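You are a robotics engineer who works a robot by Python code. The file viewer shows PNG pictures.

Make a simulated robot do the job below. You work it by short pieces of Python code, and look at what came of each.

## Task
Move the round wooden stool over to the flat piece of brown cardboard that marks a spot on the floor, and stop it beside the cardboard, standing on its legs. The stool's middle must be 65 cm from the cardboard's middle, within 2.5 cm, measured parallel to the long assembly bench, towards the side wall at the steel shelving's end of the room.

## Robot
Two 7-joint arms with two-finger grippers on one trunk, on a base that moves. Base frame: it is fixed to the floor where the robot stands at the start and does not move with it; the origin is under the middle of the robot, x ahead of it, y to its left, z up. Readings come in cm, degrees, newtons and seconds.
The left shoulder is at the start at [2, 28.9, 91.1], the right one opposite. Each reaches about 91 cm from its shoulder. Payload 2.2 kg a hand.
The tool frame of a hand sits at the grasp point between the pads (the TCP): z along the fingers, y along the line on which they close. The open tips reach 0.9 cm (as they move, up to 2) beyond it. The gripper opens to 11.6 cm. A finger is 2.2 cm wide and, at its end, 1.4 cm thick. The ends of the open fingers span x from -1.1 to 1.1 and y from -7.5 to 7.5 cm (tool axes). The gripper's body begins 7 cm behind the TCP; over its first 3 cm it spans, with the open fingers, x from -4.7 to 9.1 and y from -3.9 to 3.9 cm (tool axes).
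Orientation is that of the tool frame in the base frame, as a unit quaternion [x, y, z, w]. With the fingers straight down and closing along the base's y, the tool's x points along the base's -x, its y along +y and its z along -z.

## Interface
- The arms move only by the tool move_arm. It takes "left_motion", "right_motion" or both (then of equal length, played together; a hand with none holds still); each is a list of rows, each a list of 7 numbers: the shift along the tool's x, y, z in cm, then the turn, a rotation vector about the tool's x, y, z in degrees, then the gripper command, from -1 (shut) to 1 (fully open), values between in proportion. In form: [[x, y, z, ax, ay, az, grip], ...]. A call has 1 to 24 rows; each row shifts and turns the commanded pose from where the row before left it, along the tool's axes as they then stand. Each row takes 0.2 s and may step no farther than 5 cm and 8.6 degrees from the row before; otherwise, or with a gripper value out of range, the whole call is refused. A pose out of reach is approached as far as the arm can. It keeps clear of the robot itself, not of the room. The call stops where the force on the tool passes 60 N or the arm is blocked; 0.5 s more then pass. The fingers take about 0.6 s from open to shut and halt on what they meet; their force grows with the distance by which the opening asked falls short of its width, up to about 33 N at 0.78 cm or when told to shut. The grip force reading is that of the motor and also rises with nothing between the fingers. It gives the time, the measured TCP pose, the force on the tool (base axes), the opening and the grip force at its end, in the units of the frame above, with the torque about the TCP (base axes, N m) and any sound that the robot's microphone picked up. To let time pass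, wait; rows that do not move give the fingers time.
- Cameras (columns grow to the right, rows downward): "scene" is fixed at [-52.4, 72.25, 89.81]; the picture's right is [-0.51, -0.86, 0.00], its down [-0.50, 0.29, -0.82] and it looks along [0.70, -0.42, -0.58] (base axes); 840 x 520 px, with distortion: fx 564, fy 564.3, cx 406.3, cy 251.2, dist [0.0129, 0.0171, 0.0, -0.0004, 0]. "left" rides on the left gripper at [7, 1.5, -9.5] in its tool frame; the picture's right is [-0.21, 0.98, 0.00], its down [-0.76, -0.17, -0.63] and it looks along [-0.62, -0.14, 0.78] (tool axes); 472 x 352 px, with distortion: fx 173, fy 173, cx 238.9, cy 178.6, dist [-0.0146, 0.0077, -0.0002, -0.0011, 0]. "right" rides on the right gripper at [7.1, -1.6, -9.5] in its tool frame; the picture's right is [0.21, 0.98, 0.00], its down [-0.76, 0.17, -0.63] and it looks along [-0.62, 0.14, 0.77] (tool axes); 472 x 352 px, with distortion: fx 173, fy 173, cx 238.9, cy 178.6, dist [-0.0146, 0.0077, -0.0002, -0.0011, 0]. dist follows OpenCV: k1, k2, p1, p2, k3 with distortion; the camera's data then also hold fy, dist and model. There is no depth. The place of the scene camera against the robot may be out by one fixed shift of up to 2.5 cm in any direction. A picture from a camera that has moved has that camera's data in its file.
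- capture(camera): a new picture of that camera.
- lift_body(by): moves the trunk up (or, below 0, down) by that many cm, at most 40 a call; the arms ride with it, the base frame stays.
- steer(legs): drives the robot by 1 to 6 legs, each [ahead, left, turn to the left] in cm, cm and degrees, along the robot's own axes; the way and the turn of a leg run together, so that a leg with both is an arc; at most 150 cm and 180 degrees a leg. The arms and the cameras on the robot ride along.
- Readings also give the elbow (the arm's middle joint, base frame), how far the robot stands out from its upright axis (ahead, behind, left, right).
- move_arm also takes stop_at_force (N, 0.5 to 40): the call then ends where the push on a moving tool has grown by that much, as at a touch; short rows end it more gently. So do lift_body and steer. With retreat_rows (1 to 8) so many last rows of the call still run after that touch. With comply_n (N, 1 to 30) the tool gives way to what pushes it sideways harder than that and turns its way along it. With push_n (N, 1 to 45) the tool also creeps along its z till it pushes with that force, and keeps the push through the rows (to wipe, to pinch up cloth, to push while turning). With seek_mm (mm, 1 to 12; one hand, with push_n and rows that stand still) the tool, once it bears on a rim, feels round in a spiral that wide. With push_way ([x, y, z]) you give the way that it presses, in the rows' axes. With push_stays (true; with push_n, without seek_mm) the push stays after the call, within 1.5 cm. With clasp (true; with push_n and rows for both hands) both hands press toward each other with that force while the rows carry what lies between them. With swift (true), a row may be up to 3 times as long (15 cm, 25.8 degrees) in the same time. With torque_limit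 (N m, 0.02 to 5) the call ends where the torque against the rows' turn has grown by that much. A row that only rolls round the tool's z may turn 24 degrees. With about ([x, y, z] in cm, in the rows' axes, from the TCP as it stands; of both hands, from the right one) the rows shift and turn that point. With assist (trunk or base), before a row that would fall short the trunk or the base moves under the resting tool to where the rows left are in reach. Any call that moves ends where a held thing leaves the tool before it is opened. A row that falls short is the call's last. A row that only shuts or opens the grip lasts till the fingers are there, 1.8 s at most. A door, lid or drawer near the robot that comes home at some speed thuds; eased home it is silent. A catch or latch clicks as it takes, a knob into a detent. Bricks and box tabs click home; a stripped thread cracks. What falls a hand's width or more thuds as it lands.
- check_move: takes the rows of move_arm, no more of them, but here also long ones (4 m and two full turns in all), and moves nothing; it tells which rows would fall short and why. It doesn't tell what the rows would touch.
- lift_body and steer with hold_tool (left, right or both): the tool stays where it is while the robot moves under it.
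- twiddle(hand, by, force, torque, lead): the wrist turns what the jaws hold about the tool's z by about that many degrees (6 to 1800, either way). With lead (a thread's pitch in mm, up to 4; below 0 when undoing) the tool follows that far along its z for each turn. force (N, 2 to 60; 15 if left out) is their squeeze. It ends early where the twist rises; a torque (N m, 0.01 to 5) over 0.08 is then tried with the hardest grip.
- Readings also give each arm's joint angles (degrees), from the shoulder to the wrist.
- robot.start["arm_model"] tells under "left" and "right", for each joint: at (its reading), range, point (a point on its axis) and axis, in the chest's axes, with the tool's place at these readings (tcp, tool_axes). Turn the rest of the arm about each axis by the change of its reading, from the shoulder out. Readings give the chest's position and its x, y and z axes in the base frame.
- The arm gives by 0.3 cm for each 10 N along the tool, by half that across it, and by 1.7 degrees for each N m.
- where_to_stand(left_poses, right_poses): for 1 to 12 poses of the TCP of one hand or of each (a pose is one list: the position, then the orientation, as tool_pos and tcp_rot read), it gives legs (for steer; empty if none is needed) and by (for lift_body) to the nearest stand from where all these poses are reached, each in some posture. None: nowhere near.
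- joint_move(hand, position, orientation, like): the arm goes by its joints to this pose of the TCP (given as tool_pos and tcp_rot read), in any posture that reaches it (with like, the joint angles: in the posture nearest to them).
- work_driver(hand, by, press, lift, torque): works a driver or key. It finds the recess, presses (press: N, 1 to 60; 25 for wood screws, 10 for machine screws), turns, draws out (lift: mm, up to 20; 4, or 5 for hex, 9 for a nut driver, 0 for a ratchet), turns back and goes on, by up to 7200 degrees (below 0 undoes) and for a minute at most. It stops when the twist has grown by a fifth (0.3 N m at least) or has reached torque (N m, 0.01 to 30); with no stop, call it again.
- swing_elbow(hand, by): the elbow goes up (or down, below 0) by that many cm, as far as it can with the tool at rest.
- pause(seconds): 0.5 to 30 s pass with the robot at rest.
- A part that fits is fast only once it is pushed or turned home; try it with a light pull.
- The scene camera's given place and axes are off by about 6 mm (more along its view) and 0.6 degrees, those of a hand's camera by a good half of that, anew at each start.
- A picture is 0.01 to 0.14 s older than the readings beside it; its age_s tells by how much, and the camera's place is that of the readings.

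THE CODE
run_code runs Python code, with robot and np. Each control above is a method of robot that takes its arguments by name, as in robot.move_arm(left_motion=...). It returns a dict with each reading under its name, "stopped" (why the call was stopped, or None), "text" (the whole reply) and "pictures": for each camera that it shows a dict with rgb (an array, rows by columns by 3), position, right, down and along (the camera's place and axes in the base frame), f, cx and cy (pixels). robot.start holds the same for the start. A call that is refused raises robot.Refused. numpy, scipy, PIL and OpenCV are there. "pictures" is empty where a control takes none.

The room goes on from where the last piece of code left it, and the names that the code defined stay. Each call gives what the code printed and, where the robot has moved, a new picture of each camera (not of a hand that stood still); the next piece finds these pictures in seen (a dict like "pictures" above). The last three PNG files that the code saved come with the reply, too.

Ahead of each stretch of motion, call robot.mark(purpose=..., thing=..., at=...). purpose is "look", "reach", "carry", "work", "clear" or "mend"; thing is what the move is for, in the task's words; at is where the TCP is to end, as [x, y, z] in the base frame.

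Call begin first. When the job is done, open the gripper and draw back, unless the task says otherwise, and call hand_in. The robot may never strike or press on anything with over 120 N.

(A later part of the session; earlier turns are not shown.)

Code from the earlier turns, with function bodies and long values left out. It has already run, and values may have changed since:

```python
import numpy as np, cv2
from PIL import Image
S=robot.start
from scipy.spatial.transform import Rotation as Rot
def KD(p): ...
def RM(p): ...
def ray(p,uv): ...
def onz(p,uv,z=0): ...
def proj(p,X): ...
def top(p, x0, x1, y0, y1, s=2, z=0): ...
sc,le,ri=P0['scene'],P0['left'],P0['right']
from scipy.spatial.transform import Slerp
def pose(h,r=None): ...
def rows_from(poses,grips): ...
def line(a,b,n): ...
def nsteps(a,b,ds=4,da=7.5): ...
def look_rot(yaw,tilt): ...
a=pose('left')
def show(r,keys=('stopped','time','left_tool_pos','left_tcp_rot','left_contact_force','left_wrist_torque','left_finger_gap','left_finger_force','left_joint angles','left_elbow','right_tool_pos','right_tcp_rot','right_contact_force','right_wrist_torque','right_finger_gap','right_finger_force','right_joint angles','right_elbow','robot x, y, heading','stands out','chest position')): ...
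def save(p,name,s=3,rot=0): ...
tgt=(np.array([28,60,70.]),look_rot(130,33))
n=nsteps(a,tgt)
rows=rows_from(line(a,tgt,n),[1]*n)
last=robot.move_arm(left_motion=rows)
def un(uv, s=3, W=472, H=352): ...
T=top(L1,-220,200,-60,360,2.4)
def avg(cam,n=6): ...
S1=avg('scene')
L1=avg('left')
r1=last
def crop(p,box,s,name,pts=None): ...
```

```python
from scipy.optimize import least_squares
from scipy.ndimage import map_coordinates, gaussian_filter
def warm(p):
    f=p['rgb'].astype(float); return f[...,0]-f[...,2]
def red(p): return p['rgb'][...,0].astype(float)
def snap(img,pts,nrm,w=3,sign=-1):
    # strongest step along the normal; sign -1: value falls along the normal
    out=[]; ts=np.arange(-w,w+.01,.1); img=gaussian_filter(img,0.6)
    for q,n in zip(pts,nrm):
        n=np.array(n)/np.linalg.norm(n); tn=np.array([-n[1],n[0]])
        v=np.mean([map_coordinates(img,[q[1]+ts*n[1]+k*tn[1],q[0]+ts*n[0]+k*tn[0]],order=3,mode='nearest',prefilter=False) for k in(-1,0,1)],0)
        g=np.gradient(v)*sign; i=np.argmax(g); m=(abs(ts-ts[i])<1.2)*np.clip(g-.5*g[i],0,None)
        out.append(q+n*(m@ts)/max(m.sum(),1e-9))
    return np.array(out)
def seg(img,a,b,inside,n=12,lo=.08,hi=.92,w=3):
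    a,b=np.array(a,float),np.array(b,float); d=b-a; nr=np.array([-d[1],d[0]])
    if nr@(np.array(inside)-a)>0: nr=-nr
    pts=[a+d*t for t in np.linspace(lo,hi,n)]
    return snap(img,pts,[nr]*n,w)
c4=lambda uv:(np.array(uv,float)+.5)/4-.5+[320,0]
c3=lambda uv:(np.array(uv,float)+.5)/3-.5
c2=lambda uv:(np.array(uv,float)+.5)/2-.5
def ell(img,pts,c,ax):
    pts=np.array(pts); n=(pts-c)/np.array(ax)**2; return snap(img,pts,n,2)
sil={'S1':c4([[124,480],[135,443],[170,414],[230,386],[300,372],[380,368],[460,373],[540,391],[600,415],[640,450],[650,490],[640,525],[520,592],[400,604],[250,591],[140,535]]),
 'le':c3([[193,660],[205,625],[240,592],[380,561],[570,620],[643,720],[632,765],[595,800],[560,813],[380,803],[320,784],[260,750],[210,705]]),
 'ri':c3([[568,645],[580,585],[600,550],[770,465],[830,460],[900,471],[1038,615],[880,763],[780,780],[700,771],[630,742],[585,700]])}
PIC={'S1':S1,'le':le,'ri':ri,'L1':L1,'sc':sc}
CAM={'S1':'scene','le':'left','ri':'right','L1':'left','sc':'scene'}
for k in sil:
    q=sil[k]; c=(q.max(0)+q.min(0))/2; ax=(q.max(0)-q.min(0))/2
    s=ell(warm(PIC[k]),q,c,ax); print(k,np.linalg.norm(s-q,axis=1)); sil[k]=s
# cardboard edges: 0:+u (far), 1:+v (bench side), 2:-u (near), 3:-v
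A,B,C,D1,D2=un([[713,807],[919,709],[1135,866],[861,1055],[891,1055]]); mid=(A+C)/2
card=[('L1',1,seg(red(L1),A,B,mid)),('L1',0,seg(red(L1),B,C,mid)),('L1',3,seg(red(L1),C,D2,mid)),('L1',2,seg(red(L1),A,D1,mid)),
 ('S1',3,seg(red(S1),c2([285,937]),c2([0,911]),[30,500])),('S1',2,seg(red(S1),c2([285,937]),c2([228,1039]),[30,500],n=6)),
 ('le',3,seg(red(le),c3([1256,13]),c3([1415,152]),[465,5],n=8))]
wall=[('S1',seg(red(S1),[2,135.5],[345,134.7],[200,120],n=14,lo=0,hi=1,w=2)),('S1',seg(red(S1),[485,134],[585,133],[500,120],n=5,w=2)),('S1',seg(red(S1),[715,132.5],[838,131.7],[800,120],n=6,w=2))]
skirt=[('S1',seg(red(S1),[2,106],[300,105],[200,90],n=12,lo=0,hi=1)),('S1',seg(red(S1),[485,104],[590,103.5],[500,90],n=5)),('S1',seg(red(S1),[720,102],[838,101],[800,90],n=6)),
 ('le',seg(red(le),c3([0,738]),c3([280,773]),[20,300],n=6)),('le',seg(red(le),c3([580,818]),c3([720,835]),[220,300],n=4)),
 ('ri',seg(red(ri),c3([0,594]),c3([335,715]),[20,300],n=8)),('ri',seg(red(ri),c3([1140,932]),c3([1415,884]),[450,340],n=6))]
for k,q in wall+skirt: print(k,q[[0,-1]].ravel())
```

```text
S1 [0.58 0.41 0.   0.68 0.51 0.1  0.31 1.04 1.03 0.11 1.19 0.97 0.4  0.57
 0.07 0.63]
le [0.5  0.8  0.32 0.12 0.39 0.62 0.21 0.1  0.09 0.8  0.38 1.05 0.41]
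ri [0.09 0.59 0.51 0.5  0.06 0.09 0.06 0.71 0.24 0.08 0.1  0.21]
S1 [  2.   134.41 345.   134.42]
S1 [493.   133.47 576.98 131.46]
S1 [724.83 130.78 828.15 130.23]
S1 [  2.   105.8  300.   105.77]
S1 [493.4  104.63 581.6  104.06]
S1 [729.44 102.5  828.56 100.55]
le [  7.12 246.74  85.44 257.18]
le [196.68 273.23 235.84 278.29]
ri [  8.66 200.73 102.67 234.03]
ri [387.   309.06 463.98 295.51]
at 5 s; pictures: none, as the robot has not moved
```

```python
def corr(p,c):
    q=dict(p); M=RM(p); U,_,Vt=np.linalg.svd(M); M=U@Vt
    q['position']=p['position']+M@c[:3]; M=M@Rot.from_rotvec(np.radians(c[3:])).as_matrix()
    q['right'],q['down'],q['along']=M.T; return q
def sdf(X,s):
    cx,cy,R,zt,th,er=s
    r=np.hypot(X[...,0]-cx,X[...,1]-cy)-(R-er); z=abs(X[...,2]-(zt-th/2))-(th/2-er)
    return np.hypot(np.maximum(r,0),np.maximum(z,0))+np.minimum(np.maximum(r,z),0)-er
def silres(p,uv,s):
    d=ray(p,uv); lo=np.zeros(len(d)); hi=np.full(len(d),250.)
    for _ in range(45):
        m1=lo+(hi-lo)*.382; m2=lo+(hi-lo)*.618
        b=sdf(p['position']+d*m1[:,None],s)<sdf(p['position']+d*m2[:,None],s)
        hi=np.where(b,m2,hi); lo=np.where(b,lo,m1)
    return sdf(p['position']+d*lo[:,None],s)/lo*p['f']
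def lineres(p,uv,X,dv):
    n=np.cross(np.array(X)-p['position'],dv); n/=np.linalg.norm(n); return ray(p,uv)@n*p['f']
def u3(a): a=np.radians(a); return np.array([np.cos(a),np.sin(a),0])
feet=[('S1',1,c4([277,1304])),('S1',0,c4([92,1040])),('S1',3,c4([473,931])),('le',1,c3([657,295])),('le',2,c3([410,338])),('le',0,c3([703,508])),('ri',2,c3([668,215])),('ri',1,c3([924,300])),('ri',3,c3([622,458]))]
def tips(h,r):
    p,R=pose(h,r); return [p+R.apply([0,s*6.5,0.9]) for s in(1,-1)]
tipobs=[('S1',tips('right',r1)[0],c4([637,368])),('S1',tips('right',r1)[1],c4([863,320])),('sc',tips('left',S)[0],c2([622,273])),('sc',tips('left',S)[1],c2([773,241])),
 ('S1',tips('left',r1)[0],np.array([234,67.])),('S1',tips('left',r1)[1],np.array([146.5,56]))]
knot=[('S1',c4([198,484])),('le',c3([587,730]))]
def unpack(x): return dict(scene=x[0:6],left=x[6:12],right=x[12:18],seat=x[18:24],yaw=x[24],rf=x[25],card=x[26:31],wall=x[31:34],knot=x[34:36])
def res(x,parts=False):
    m=unpack(x); Q={k:corr(PIC[k],m[CAM[k]]) for k in PIC}; o={}
    o['prior']=np.r_[m['scene'][:3]/1.5,m['scene'][3:]/.45,m['left'][:3]/.3,m['left'][3:]/.3,m['right'][:3]/.3,m['right'][3:]/.3,(m['seat'][5]-1)/.2,(m['seat'][4]-3.3)/.6]
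    for k in sil: o['sil'+k]=silres(Q[k],sil[k],m['seat'])/.6
    o['feet']=np.concatenate([proj(Q[k],np.r_[m['seat'][:2],0]+m['rf']*u3(m['yaw']+45+90*i))[0]-uv for k,i,uv in feet])/.8
    o['tips']=np.concatenate([proj(Q[k],X)[0]-uv for k,X,uv in tipobs])/1.2
    o['knot']=np.concatenate([proj(Q[k],np.r_[m['knot'],m['seat'][3]])[0]-uv for k,uv in knot])/.5
    cx,cy,a,l,w=m['card']
    o['card']=np.concatenate([lineres(Q[k],uv,np.array([cx,cy,.35])+u3(a+90*i)*(l if i%2==0 else w)/2,u3(a+90*i+90)) for k,i,uv in card])/.6
    a,d,h=m['wall']
    o['wall']=np.concatenate([lineres(Q[k],uv,u3(a-90)*d,u3(a)) for k,uv in wall])/1.5
    o['skirt']=np.concatenate([lineres(Q[k],uv,u3(a-90)*(d+1)+[0,0,h],u3(a)) for k,uv in skirt])/.6
    return o if parts else np.concatenate(list(o.values()))
x0=np.r_[np.zeros(18),51,11,15,46,3.3,1,-3,22,23.8,114.3,53,46,38,60,127,12,56,21]
f=least_squares(res,x0,loss='soft_l1',diff_step=None,x_scale=1.,jac='3-point'); m=unpack(f.x)
sd=unpack(np.sqrt(np.diag(np.linalg.inv(f.jac.T@f.jac))))
for k in m: print(k,np.round(m[k],2),'+-',np.round(sd[k],2))
print({k:round(float(np.sqrt(np.mean(v**2))),2) for k,v in res(f.x,True).items()})
print('target',m['card'][:2]-65*u3(m['wall'][0])[:2])
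```

```text
scene [-0.65 -1.51 -1.15  0.13 -0.82 -0.21] +- [0.52 0.37 0.29 0.17 0.29 0.13]
left [-0.08 -0.57  0.56  0.09 -0.42 -0.18] +- [0.17 0.19 0.17 0.17 0.24 0.18]
right [ 2.29 -2.27  0.78 -3.53 -1.89  3.98] +- [0.52 0.25 0.32 0.36 0.67 0.5 ]
seat [51.48 11.12 14.48 44.9   3.01  0.91] +- [0.26 0.22 0.09 0.16 0.2  0.2 ]
yaw -3.37 +- 0.5
rf 21.49 +- 0.21
card [ 24.47 113.81  53.26  45.86  37.7 ] +- [0.31 0.27 0.32 0.26 0.23]
wall [ 60.36 132.26  11.34] +- [0.31 0.99 0.16]
knot [52.71 22.28] +- [0.34 0.23]
{'prior': 4.96, 'silS1': 0.46, 'sille': 0.23, 'silri': 2.47, 'feet': 4.62, 'tips': 1.71, 'knot': 0.33, 'card': 0.13, 'wall': 0.29, 'skirt': 6.65}
target [-7.68 57.32]
at 5 s; pictures: none, as the robot has not moved
```

```python
side=[skirt.pop()]
side.append(('le',seg(red(le),c3([1305,916]),c3([1415,889]),[460,340],n=5)))
e=un([[1282,494],[1415,512]]); side.append(('L1',seg(red(L1),e[0],e[1],[20,250],n=6)))
res0=res
def res1(x,parts=False):
    o=res0(x,True); m=unpack(x); a,d,h=m['wall']
    o['side']=np.concatenate([lineres(corr(PIC[k],m[CAM[k]]),uv,u3(a)*x[36]+[0,0,h],u3(a+90)) for k,uv in side])/.6
    return o if parts else np.concatenate(list(o.values()))
f=least_squares(res1,np.r_[x0,290],loss='soft_l1',jac='3-point'); m=unpack(f.x)
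sd=unpack(np.sqrt(np.diag(np.linalg.inv(f.jac.T@f.jac))))
for k in m: print(k,np.round(m[k],2),'+-',np.round(sd[k],2))
print(f.x[36],{k:round(float(np.sqrt(np.mean(v**2))),2) for k,v in res1(f.x,True).items()})
print(res1(f.x,True)['tips'],res1(f.x,True)['feet'])
print('target',m['card'][:2]-65*u3(m['wall'][0])[:2])
for k,uv in side: print('side wall seen',k,onz(corr(PIC[k],m[CAM[k]]),uv[[0,-1]],m['wall'][2]).ravel())
Cs=m['seat'][:2]; zg=m['seat'][3]-m['seat'][4]/2
def hrot(az,ysign):
    z=u3(az); y=np.array([0,0,ysign*1.]); return Rot.from_matrix(np.stack([np.cross(y,z),y,z],1))
for h,sg in(('left',1),('right',-1)):
  for lean in (0,20):
    for ys in(1,-1):
        R=hrot(-sg*(90-lean),ys); p=np.r_[Cs+[0,sg*(m['seat'][2]-2.5)],zg]
        pre=(p-R.apply([0,0,7]),R); a=pose(h); n=nsteps(a,pre,4.5,8.3)
        ps=line(a,pre,n)+line(pre,(p,R),2)[1:]
        print(h,lean,ys,'cam side',R.apply([1,0,0]),n, robot.check_move(**{h+'_motion':rows_from(ps,[1]*len(ps))})['text'])
```

```text
scene [-0.4  -0.95 -1.38  0.36 -0.89  0.07] +- [0.48 0.3  0.27 0.13 0.27 0.13]
left [-0.21 -0.64  0.45 -0.01 -0.5  -0.11] +- [0.16 0.17 0.13 0.13 0.19 0.16]
right [ 0.39 -0.38  0.12 -0.38  0.05 -0.17] +- [0.25 0.18 0.2  0.16 0.21 0.21]
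seat [51.38 10.91 14.5  44.97  3.04  0.96] +- [0.23 0.21 0.08 0.13 0.17 0.17]
yaw -3.27 +- 0.32
rf 21.73 +- 0.14
card [ 24.67 113.88  53.12  45.84  37.78] +- [0.25 0.24 0.31 0.24 0.21]
wall [ 59.5  132.94  11.4 ] +- [0.29 0.83 0.16]
knot [52.62 22.08] +- [0.3  0.23]
282.7073458827373 {'prior': 1.04, 'silS1': 0.17, 'sille': 0.1, 'silri': 0.32, 'feet': 0.49, 'tips': 1.61, 'knot': 0.34, 'card': 0.09, 'wall': 0.28, 'skirt': 0.23, 'side': 0.09}
[ 1.33 -0.42 -2.05 -0.17  2.31  0.58 -2.16  0.62 -2.25 -0.32  2.86  1.03] [-0.14  0.17 -1.02 -0.49  0.19 -0.98 -0.31  0.22  0.69  0.3   0.31 -0.07
 -0.16  0.48 -0.27  0.13 -0.31 -0.89]
target [-8.33 57.87]
side wall seen ri [209.94 204.2   11.4  155.78 235.32  11.4 ]
side wall seen le [253.89 178.7   11.4  232.2  191.44  11.4 ]
side wall seen L1 [111.53 262.68  11.4  128.31 252.63  11.4 ]
left 0 1 cam side [1. 0. 0.] 15 left hand would fall short: row 15 (row 15: the arm is stretched; short by 2.2 cm and 6.0 degrees; another posture of the arm reaches the last pose; with assist the robot looks for a place from which the rows are in reach)
left 0 -1 cam side [-1. -0.  0.] 21 left hand would fall short: row 21 (row 21: the arm is stretched; short by 1.0 cm and 4.0 degrees; another posture of the arm reaches the last pose; with assist the robot looks for a place from which the rows are in reach)
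left 20 1 cam side [0.94 0.34 0.  ] 16 every row is in reach
left 20 -1 cam side [-0.94 -0.34  0.  ] 19 every row is in reach
right 0 1 cam side [-1.  0.  0.] 11 every row is in reach
right 0 -1 cam side [ 1. -0.  0.] 22 every row is in reach
right 20 1 cam side [-0.94  0.34  0.  ] 12 every row is in reach
right 20 -1 cam side [ 0.94 -0.34  0.  ] 20 every row is in reach
at 5 s; pictures: scene
```

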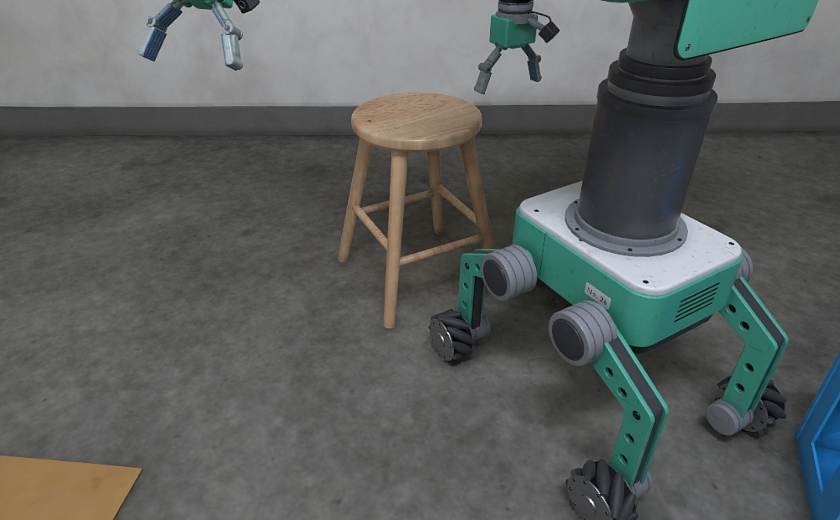

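```python
M1=m; f1=f
def bez(P,t): return (1-t)**3*P[0]+3*t*(1-t)**2*P[1]+3*t*t*(1-t)*P[2]+t**3*P[3]
def gpts():
    o=[]
    for s in(1,-1):
        for x in(-1.1,1.1):
            for y,z in[(5.7,1),(7.5,1),(5.7,-3),(7.8,-3.5),(4,-5.5),(5.5,-6)]: o.append([x,s*y,z])
    for x in(-4.7,0,4,9.1):
        for y in(-3.9,0,3.9):
            for z in(-7,-10,-14): o.append([x,y,z])
    return np.array(o)
GP=gpts()
def stool_d(X,C=Cs,yaw=M1['yaw']):
    d=sdf(X,np.r_[C,M1['seat'][2:]])
    for i in range(4):
        u=u3(yaw+45+90*i); a=np.r_[C,0]+21.7*u; b=np.r_[C,42]+11*u
        t=np.clip((X-a)@(b-a)/((b-a)@(b-a)),0,1); d=np.minimum(d,np.linalg.norm(X-a-t[:,None]*(b-a),axis=1)-2)
    return d
G={}; PRE={}
for h,sg,lean in(('left',1,20),('right',-1,12)):
    R=hrot(-sg*(90-lean),1); p=np.r_[Cs+[0,sg*11.9],zg]; G[h]=(p,R); PRE[h]=(p-R.apply([0,0,7.5]),R)
N=20; paths={}
for h,d1 in(('left',[7,-4,-8]),('right',[3,-13,0])):
    a=pose(h); b=PRE[h]; P=[a[0],a[0]+d1,b[0]-b[1].apply([0,0,8]),b[0]]
    sl=Slerp([0,1],Rot.concatenate([a[1],b[1]]))
    ts=np.linspace(0,1,N+1); ss=.5*ts+.5*(3*ts**2-2*ts**3)
    paths[h]=[(bez(P,s),sl(s)) for s in ss]
    print(h,np.array([stool_d(p+R.apply(GP)).min() for p,R in paths[h]]))
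    r=np.array(rows_from(paths[h],[1]*N)); print(np.linalg.norm(r[:,:3],axis=1).max(),np.linalg.norm(r[:,3:6],axis=1).max())
print(robot.check_move(**{h+'_motion':rows_from(paths[h]+line(PRE[h],G[h],3)[1:],[1]*(N+3)) for h in paths})['text'])
```

```text
left [38.29 37.76 37.05 36.14 35.03 33.74 32.27 30.65 27.67 24.64 21.68 18.88
 16.17 13.74 11.65  9.92  8.55  7.44  6.61  6.09  5.8 ]
3.448739985362179 7.9864498326985
right [10.27 10.52 10.76 10.95 11.02 11.01 10.89 10.68 10.39 10.06  9.69  9.32
  8.95  8.59  8.23  7.82  7.38  6.96  6.57  6.23  5.97]
1.9915352258494068 5.661360758612846
every row is in reach
at 5 s; pictures: scene
```

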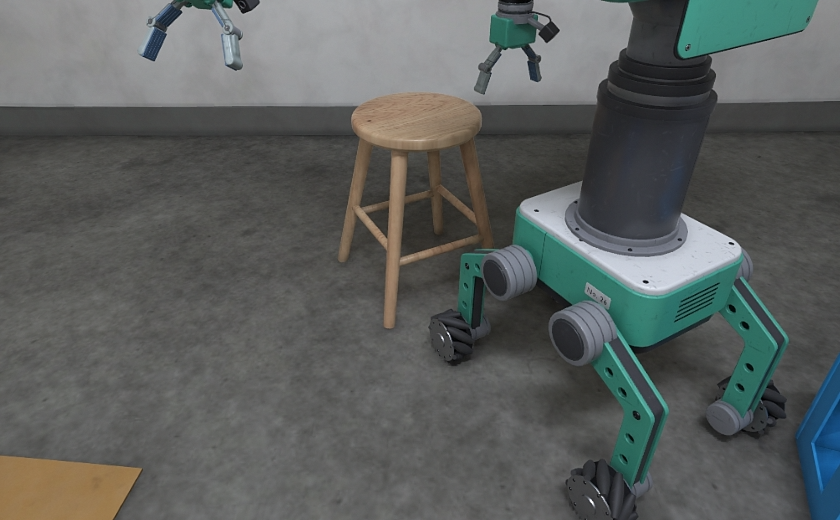

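```python
robot.mark(purpose='reach',thing='the round wooden stool',at=[float(v) for v in G['left'][0]])
gs=np.linspace(1,.4,N)
last=robot.move_arm(**{h+'_motion':rows_from(paths[h],gs) for h in paths}); show(last)
r2=last; S2=avg('scene'); L2=avg('left'); R2=avg('right')
save(L2,'L2.png',3,90); save(R2,'R2.png',3,90)
print(PRE['left'][0],PRE['right'][0])
```

```text
time: 9.9
left_tool_pos: [48.95, 30.31, 43.65]
left_tcp_rot: [0.697, 0.122, 0.124, 0.696]
left_contact_force: [-0.3, 0.0, 0.7]
left_wrist_torque: [0.0, 0.0, -0.03]
left_finger_gap: 7.96
left_finger_force: 0.0
left_joint angles: [67.7, 24.1, 6.6, 54.8, 86.1, -93.9, 104.2]
left_elbow: [31.7, 43.44, 75.39]
right_tool_pos: [49.74, -8.41, 43.47]
right_tcp_rot: [0.072, 0.702, 0.705, 0.076]
right_contact_force: [-0.3, 0.1, -0.3]
right_wrist_torque: [0.01, -0.02, -0.04]
right_finger_gap: 7.97
right_finger_force: 0.1
right_joint angles: [57.8, 23.5, 55.3, 58.2, 48.1, -60.2, -71.1]
right_elbow: [30.65, -41.23, 71.27]
left joints allow a turn about the tool's z of: [280.0, -60.0]
right joints allow a turn about the tool's z of: [250.0, -140.0]
trunk travel left (down, up): [-5.5, 43.5]
robot x, y, heading: [0.02, -0.25, -0.3]
stands out: [54.4, 31.0, 54.9, 49.2]
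chest position: [0.32, -0.04, 90.91]
chest axes: [[1.0, 0.0, -0.0043], [0.0, 1.0, -0.0009], [0.0043, 0.0009, 1.0]]
[48.82 29.85 43.45] [49.82 -8.33 43.45]
at 10 s; pictures: scene, right, left, L2.png, R2.png
```

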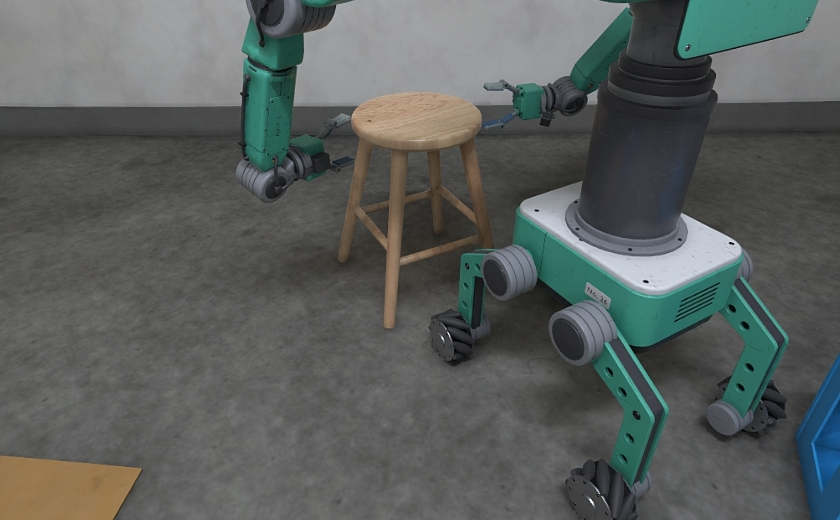

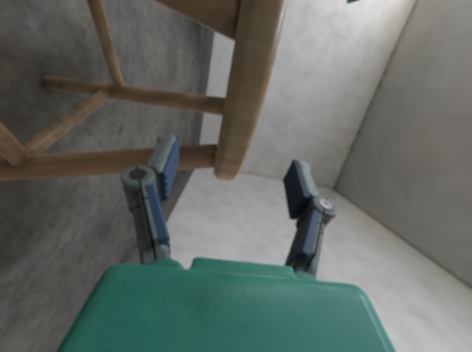

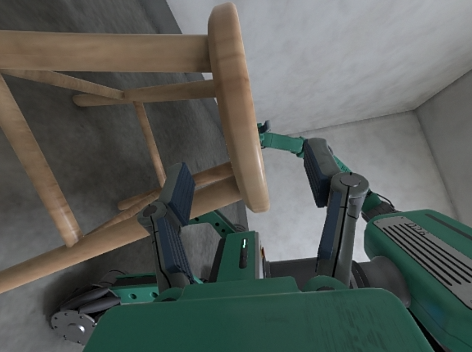

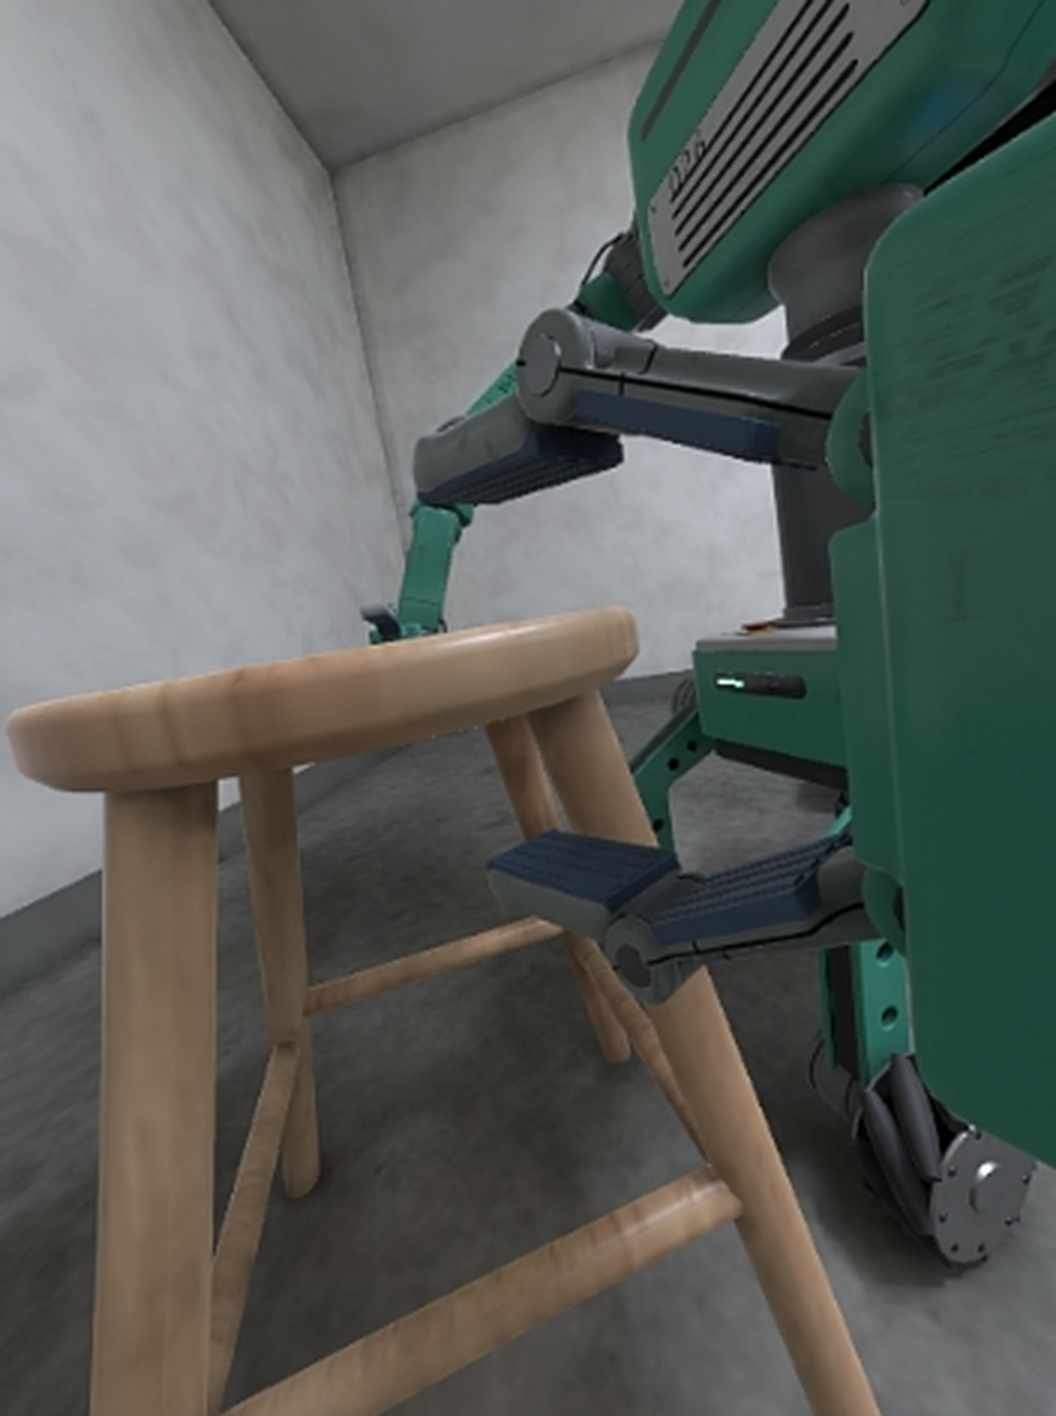

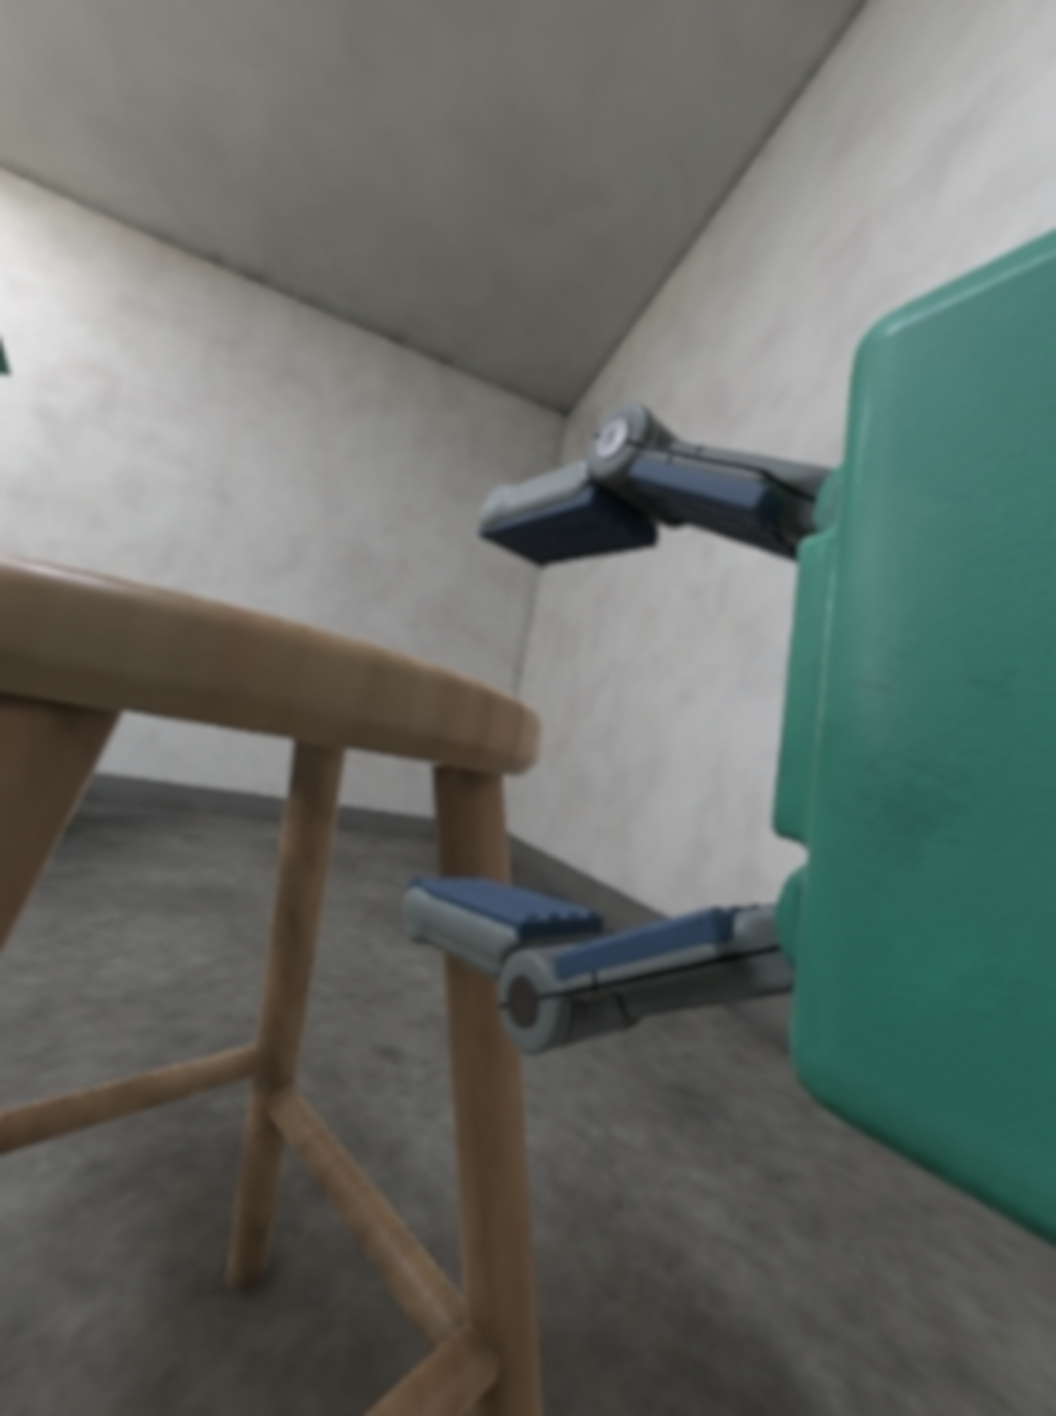

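```python
def u90(uv): # from the pictures turned by 90 degrees and enlarged 3 times
    uv=np.array(uv,float).reshape(-1,2); a=(uv+.5)/3-.5; return np.c_[471-a[:,1],a[:,0]]
PIC.update(L2=L2,R2=R2); CAM.update(L2='left',R2='right')
def outn(p,q,s):
    e=.5; return np.c_[silres(p,q+[e,0],s)-silres(p,q-[e,0],s),silres(p,q+[0,e],s)-silres(p,q-[0,e],s)]
for k,q in(('L2',u90([[7,730],[25,706],[120,686],[250,661],[340,647],[520,618],[600,606],[638,640],[620,674],[400,744],[340,758],[70,789],[25,772]])),
           ('R2',u90([[30,562],[150,590],[300,626],[450,673],[530,703],[542,735],[525,772],[390,756],[250,732],[160,716]]))):
    p=corr(PIC[k],m[CAM[k]]); s=snap(warm(p),q,outn(p,q,m['seat']),2); sil[k]=s
    print(k,silres(p,s,m['seat']))
feet+= [('L2',3,u90([300,1187])[0]),('L2',2,u90([619,1055])[0]),('R2',0,u90([245,1280])[0])]
e=u90([[0,918],[100,870],[615,680],[690,669]]); skirt.append(('L2',seg(red(L2),e[0],e[1],u90([20,850])[0],n=5)))
e=u90([[515,836],[665,914],[105,773],[282,797],[345,805],[432,816]]); skirt.append(('R2',seg(red(R2),e[0],e[1],u90([650,800])[0],n=6)))
side+=[('R2',seg(red(R2),e[2],e[3],u90([200,750])[0],n=6)),('R2',seg(red(R2),e[4],e[5],u90([400,780])[0],n=4))]
tipobs=[(k,X,uv) for k,X,uv in tipobs]
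tipobs=[(tipobs[i][0],(tipobs[i][1]+tipobs[i^1][1])/2+(tipobs[i][1]-tipobs[i^1][1])/2*6.9/6.5,tipobs[i][2]) for i in range(6)]
f=least_squares(res1,f1.x,loss='soft_l1',jac='3-point'); m=unpack(f.x); f2=f; M2=m
sd=unpack(np.sqrt(np.diag(np.linalg.inv(f.jac.T@f.jac))))
for k in m: print(k,np.round(m[k],2),'+-',np.round(sd[k],2))
print(f.x[36],{k:round(float(np.sqrt(np.mean(v**2))),2) for k,v in res1(f.x,True).items()})
print('target',m['card'][:2]-65*u3(m['wall'][0])[:2])
Sc=corr(S2,m['scene'])
print('blue crate',onz(Sc,c2([[1592,878],[1622,1039]])))
print('wheels',onz(Sc,c2([[905,722],[1510,865]])),onz(Sc,c2([[885,680],[1180,1003],[1445,840]]),6))
```

```text
L2 [ 3.9   2.79  1.56  2.16  2.02  1.92  0.98 -3.32 -2.08 -0.46 -0.25  0.87
  3.19]
R2 [-1.48  0.41  0.65  0.61  0.65  0.18 -0.65 -0.33 -0.4  -0.39]
scene [ 0.12 -1.09 -1.52  0.34 -1.19 -0.01] +- [0.27 0.19 0.16 0.08 0.13 0.07]
left [-0.33 -0.36  0.51  0.06 -0.22 -0.28] +- [0.08 0.08 0.09 0.09 0.1  0.08]
right [ 0.25 -0.14  0.25 -0.42  0.19 -0.1 ] +- [0.08 0.09 0.13 0.12 0.08 0.11]
seat [51.75 10.94 14.54 45.04  3.13  1.06] +- [0.06 0.06 0.04 0.07 0.05 0.12]
yaw -3.17 +- 0.25
rf 21.75 +- 0.1
card [ 24.46 114.2   53.42  46.06  37.92] +- [0.14 0.13 0.22 0.19 0.18]
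wall [ 59.51 133.06  11.41] +- [0.2  0.54 0.15]
knot [52.89 22.14] +- [0.2  0.13]
284.41761964899223 {'prior': 1.01, 'silS1': 0.29, 'sille': 0.27, 'silri': 0.35, 'silL2': 0.57, 'silR2': 1.14, 'feet': 0.81, 'tips': 0.92, 'knot': 0.42, 'card': 0.13, 'wall': 0.29, 'skirt': 0.27, 'side': 0.22}
target [-8.53 58.19]
blue crate [[-29.43 -24.48   0.  ]
 [-39.78 -11.04   0.  ]]
wheels [[ 19.85  20.49   0.  ]
 [-24.83 -19.25   0.  ]] [[ 21.36  22.32   6.  ]
 [-21.9   21.87   6.  ]
 [-22.11 -10.72   6.  ]]
at 10 s; pictures: none, as the robot has not moved
```

```python
Cs=m['seat'][:2].copy(); zg=m['seat'][3]-m['seat'][4]/2
for h,sg in(('left',1),('right',-1)): G[h]=(np.r_[Cs+[0,sg*11.9],zg],G[h][1])
mv={h+'_motion':rows_from(line(pose(h),G[h],5),[.4,.3,.2,.1,0])+[[0,0,0,0,0,0,-1]]*3 for h in G}
robot.mark(purpose='reach',thing='the round wooden stool',at=[float(v) for v in G['left'][0]])
last=robot.move_arm(**mv); show(last); r3=last
```

```text
time: 12.5
left_tool_pos: [51.78, 22.76, 43.47]
left_tcp_rot: [0.697, 0.122, 0.123, 0.696]
left_contact_force: [-3.1, -0.4, 1.9]
left_mean force: [-1.09, 1.03, 0.84]
left_wrist_torque: [0.28, 0.05, 0.14]
left_finger_gap: 3.06
left_finger_force: 33.2
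left_joint angles: [68.4, 18.5, 10.7, 55.0, 88.2, -87.1, 104.1]
left_elbow: [33.11, 39.77, 75.55]
right_tool_pos: [51.89, -1.01, 43.41]
right_tcp_rot: [0.075, 0.706, 0.7, 0.073]
right_contact_force: [3.0, 0.5, -0.3]
right_mean force: [2.4, 0.54, -0.16]
right_wrist_torque: [-0.47, 0.09, -0.04]
right_finger_gap: 3.04
right_finger_force: 32.9
right_joint angles: [57.0, 14.3, 57.1, 51.3, 49.6, -55.8, -68.7]
right_elbow: [30.84, -35.42, 70.13]
left joints allow a turn about the tool's z of: [270.0, -60.0]
right joints allow a turn about the tool's z of: [240.0, -130.0]
trunk travel left (down, up): [-5.5, 43.5]
robot x, y, heading: [0.02, -0.25, -0.3]
stands out: [57.3, 31.0, 47.5, 43.6]
chest position: [0.5, 0.08, 90.93]
chest axes: [[1.0, 0.0, -0.005], [-0.0001, 1.0, -0.0011], [0.005, 0.0011, 1.0]]
at 13 s; pictures: scene, right, left
```

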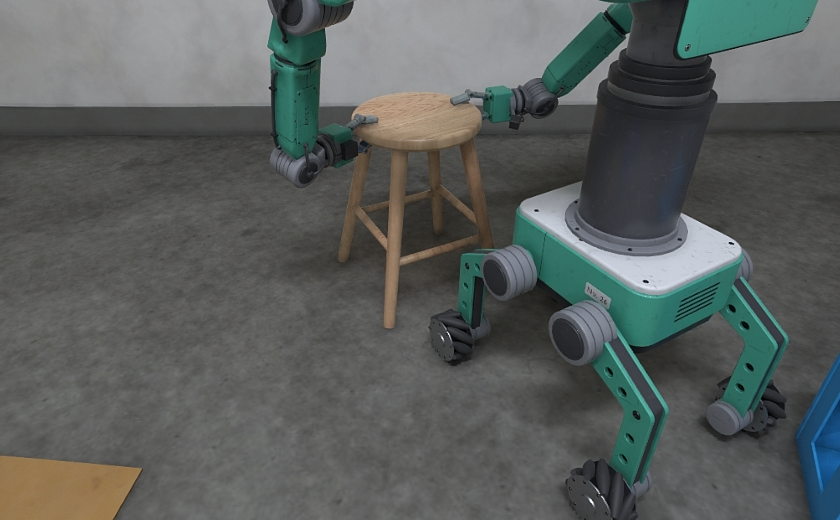

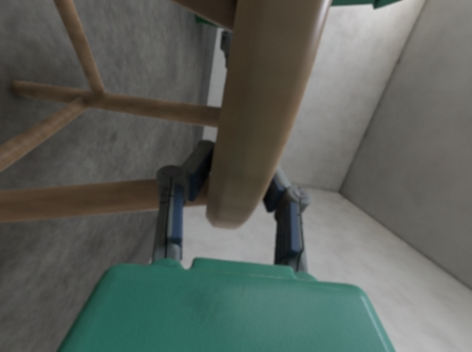

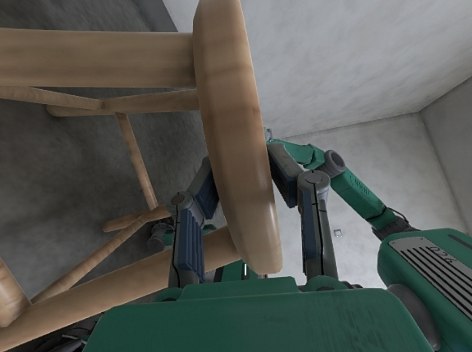

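```python
robot.mark(purpose='carry',thing='the round wooden stool',at=[51.8,22.8,50.0])
last=robot.lift_body(by=7); show(last); r4=last
```

```text
time: 14.5
left_tool_pos: [51.83, 22.68, 50.14]
left_tcp_rot: [0.698, 0.122, 0.121, 0.695]
left_contact_force: [0.1, -0.5, -15.4]
left_wrist_torque: [0.19, 0.08, -0.05]
left_finger_gap: 3.06
left_finger_force: 33.2
left_joint angles: [68.9, 18.0, 9.4, 55.8, 89.2, -87.4, 103.8]
left_elbow: [33.19, 39.64, 82.7]
right_tool_pos: [51.9, -0.99, 50.28]
right_tcp_rot: [0.078, 0.709, 0.697, 0.074]
right_contact_force: [-0.5, 0.2, -17.9]
right_wrist_torque: [-0.5, -0.1, -0.01]
right_finger_gap: 3.04
right_finger_force: 32.2
right_joint angles: [57.3, 14.6, 56.8, 52.4, 50.2, -55.3, -69.6]
right_elbow: [31.1, -35.36, 77.31]
trunk travel left (down, up): [-12.5, 36.5]
robot x, y, heading: [0.02, -0.25, -0.3]
stands out: [57.4, 31.0, 47.5, 43.8]
chest position: [0.75, 0.16, 98.01]
chest axes: [[1.0, 0.0, -0.0082], [0.0, 1.0, -0.0019], [0.0082, 0.0019, 1.0]]
at 14 s; pictures: scene, right, left
```

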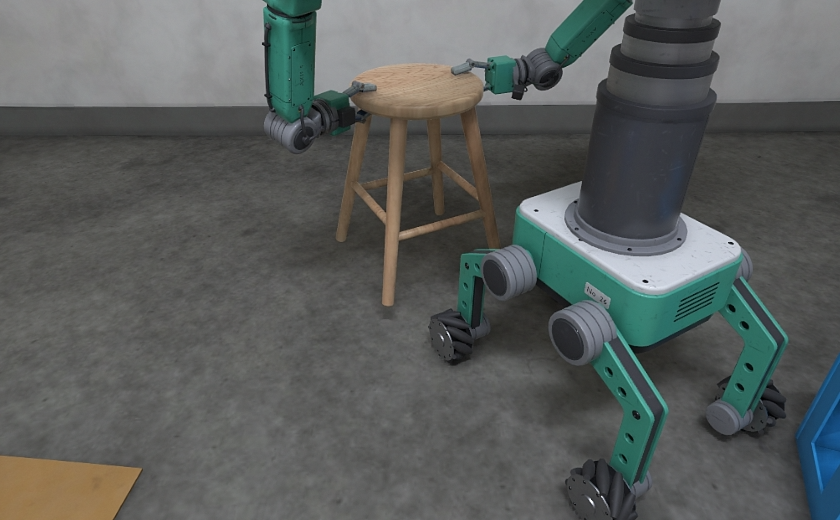

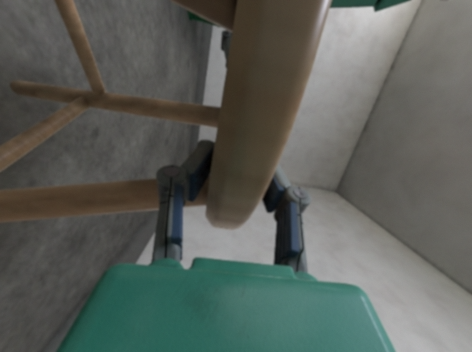

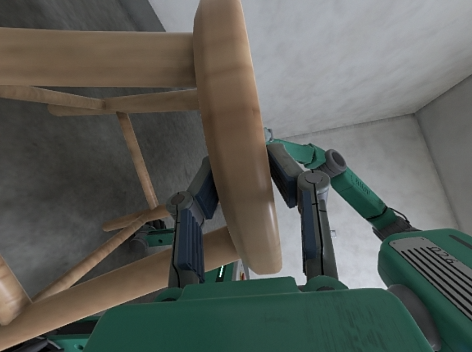

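```python
T=m['card'][:2]-65*u3(m['wall'][0])[:2]
def R2d(a): a=np.radians(a); return np.array([[np.cos(a),-np.sin(a)],[np.sin(a),np.cos(a)]])
def V(a): a=np.radians(a); return np.array([[np.sin(a),np.cos(a)-1],[1-np.cos(a),np.sin(a)]])/a
def midh(r): return (np.array(r['left_tool_pos'])+np.array(r['right_tool_pos']))/2
off=Cs-midh(r3)[:2]; s_b=midh(r4)[:2]+off
th=120; Bp=T-R2d(th)@s_b; leg=np.linalg.solve(V(th),Bp); print(T,Bp,leg,off)
cor=np.array([[sx*x,sy*y] for sx in(1,-1) for sy in(1,-1) for x,y in((28.5,22.5),(31,18))]); nc=np.array([-.792,-.61])
print('gap to crate',[round(38.2-((V(th*t)@leg*t+cor@R2d(th*t).T)@nc).max(),1) for t in np.linspace(1e-4,1,11)])
robot.mark(purpose='carry',thing='the round wooden stool',at=[*map(float,Bp+R2d(th)@np.array(r4['left_tool_pos'][:2])),50.1])
last=robot.steer(legs=[[float(leg[0]),float(leg[1]),th]]); show(last); r5=last
print(midh(last))
```

```text
[-8.53 58.19] [26.81 18.81] [ 35.91 -16.7 ] [-0.09  0.07]
gap to crate [np.float64(1.9), np.float64(4.7), np.float64(8.8), np.float64(15.0), np.float64(16.5), np.float64(18.6), np.float64(21.9), np.float64(26.0), np.float64(31.3), np.float64(37.7), np.float64(44.8)]
time: 19.8
left_tool_pos: [-16.45, 54.34, 50.28]
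left_tcp_rot: [0.259, 0.659, 0.658, 0.256]
left_contact_force: [0.6, 0.4, -15.9]
left_wrist_torque: [0.04, 0.13, -0.13]
left_finger_gap: 3.06
left_finger_force: 32.6
left_joint angles: [68.7, 18.0, 9.5, 55.6, 89.3, -87.6, 103.6]
left_elbow: [-22.71, 30.08, 82.73]
right_tool_pos: [4.54, 65.26, 50.22]
right_tcp_rot: [0.565, -0.43, -0.428, 0.559]
right_contact_force: [-0.9, -0.6, -17.9]
right_wrist_torque: [0.03, -0.28, 0.08]
right_finger_gap: 3.04
right_finger_force: 32.7
right_joint angles: [57.1, 14.4, 56.9, 51.8, 50.0, -56.0, -69.6]
right_elbow: [44.63, 63.11, 77.2]
trunk travel left (down, up): [-12.4, 36.6]
robot x, y, heading: [27.63, 18.66, 117.3]
stands out: [57.3, 29.9, 47.5, 43.6]
chest position: [26.92, 19.29, 98.04]
chest axes: [[-0.4575, 0.8892, -0.0079], [-0.8892, -0.4576, -0.0018], [-0.0052, 0.0062, 1.0]]
cut short: leg 1
[-5.96 59.8  50.25]
at 20 s; pictures: scene, right, left
```

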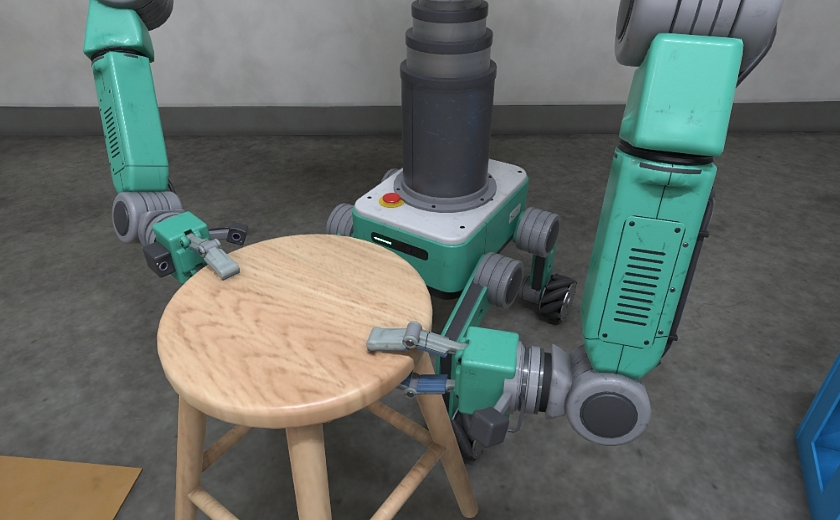

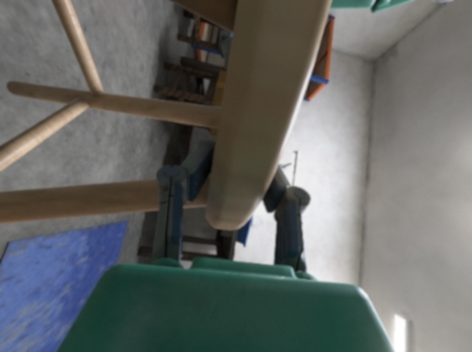

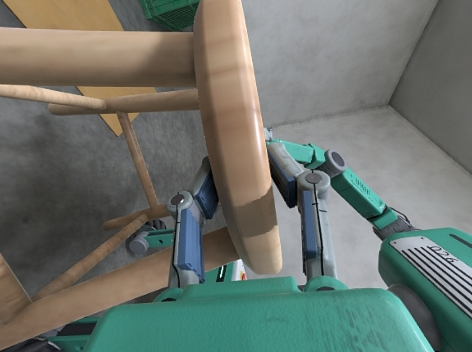

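```python
print(last['stopped'],[k for k in last if k not in r4])
S3=avg('scene'); L3=avg('left'); R3=avg('right')
PIC.update(S3=S3,L3=L3,R3=R3); CAM.update(S3='scene',L3='left',R3='right')
def cardpts(c,n=15):
    cx,cy,a,l,w=c; o=[]
    for i in range(4):
        h1,h2=(l,w) if i%2==0 else (w,l)
        o+=[np.array([cx,cy,.35])+u3(a+90*i)*h1/2+u3(a+90*i+90)*t*h2/2 for t in np.linspace(-1,1,n)]
    return np.array(o)
crop(L3,(0,0,260,200),5,'c1.png',proj(corr(L3,m['left']),cardpts(m['card'])))
save(R3,'R3.png',3,90); save(S3,'S3.png',2)
d=ray(corr(R3,m['right']),[[307,98],[333,15]]); print('shelving azimuth',np.degrees(np.arctan2(d[:,1],d[:,0]))%360)
print('crate change',np.abs(S3['rgb'][350:,780:].astype(float)-S1['rgb'][350:,780:]).mean())
```

```text
None ['cut short']
shelving azimuth [185.33 203.86]
crate change 2.1832679738562093
at 20 s; pictures: c1.png, R3.png, S3.png
```

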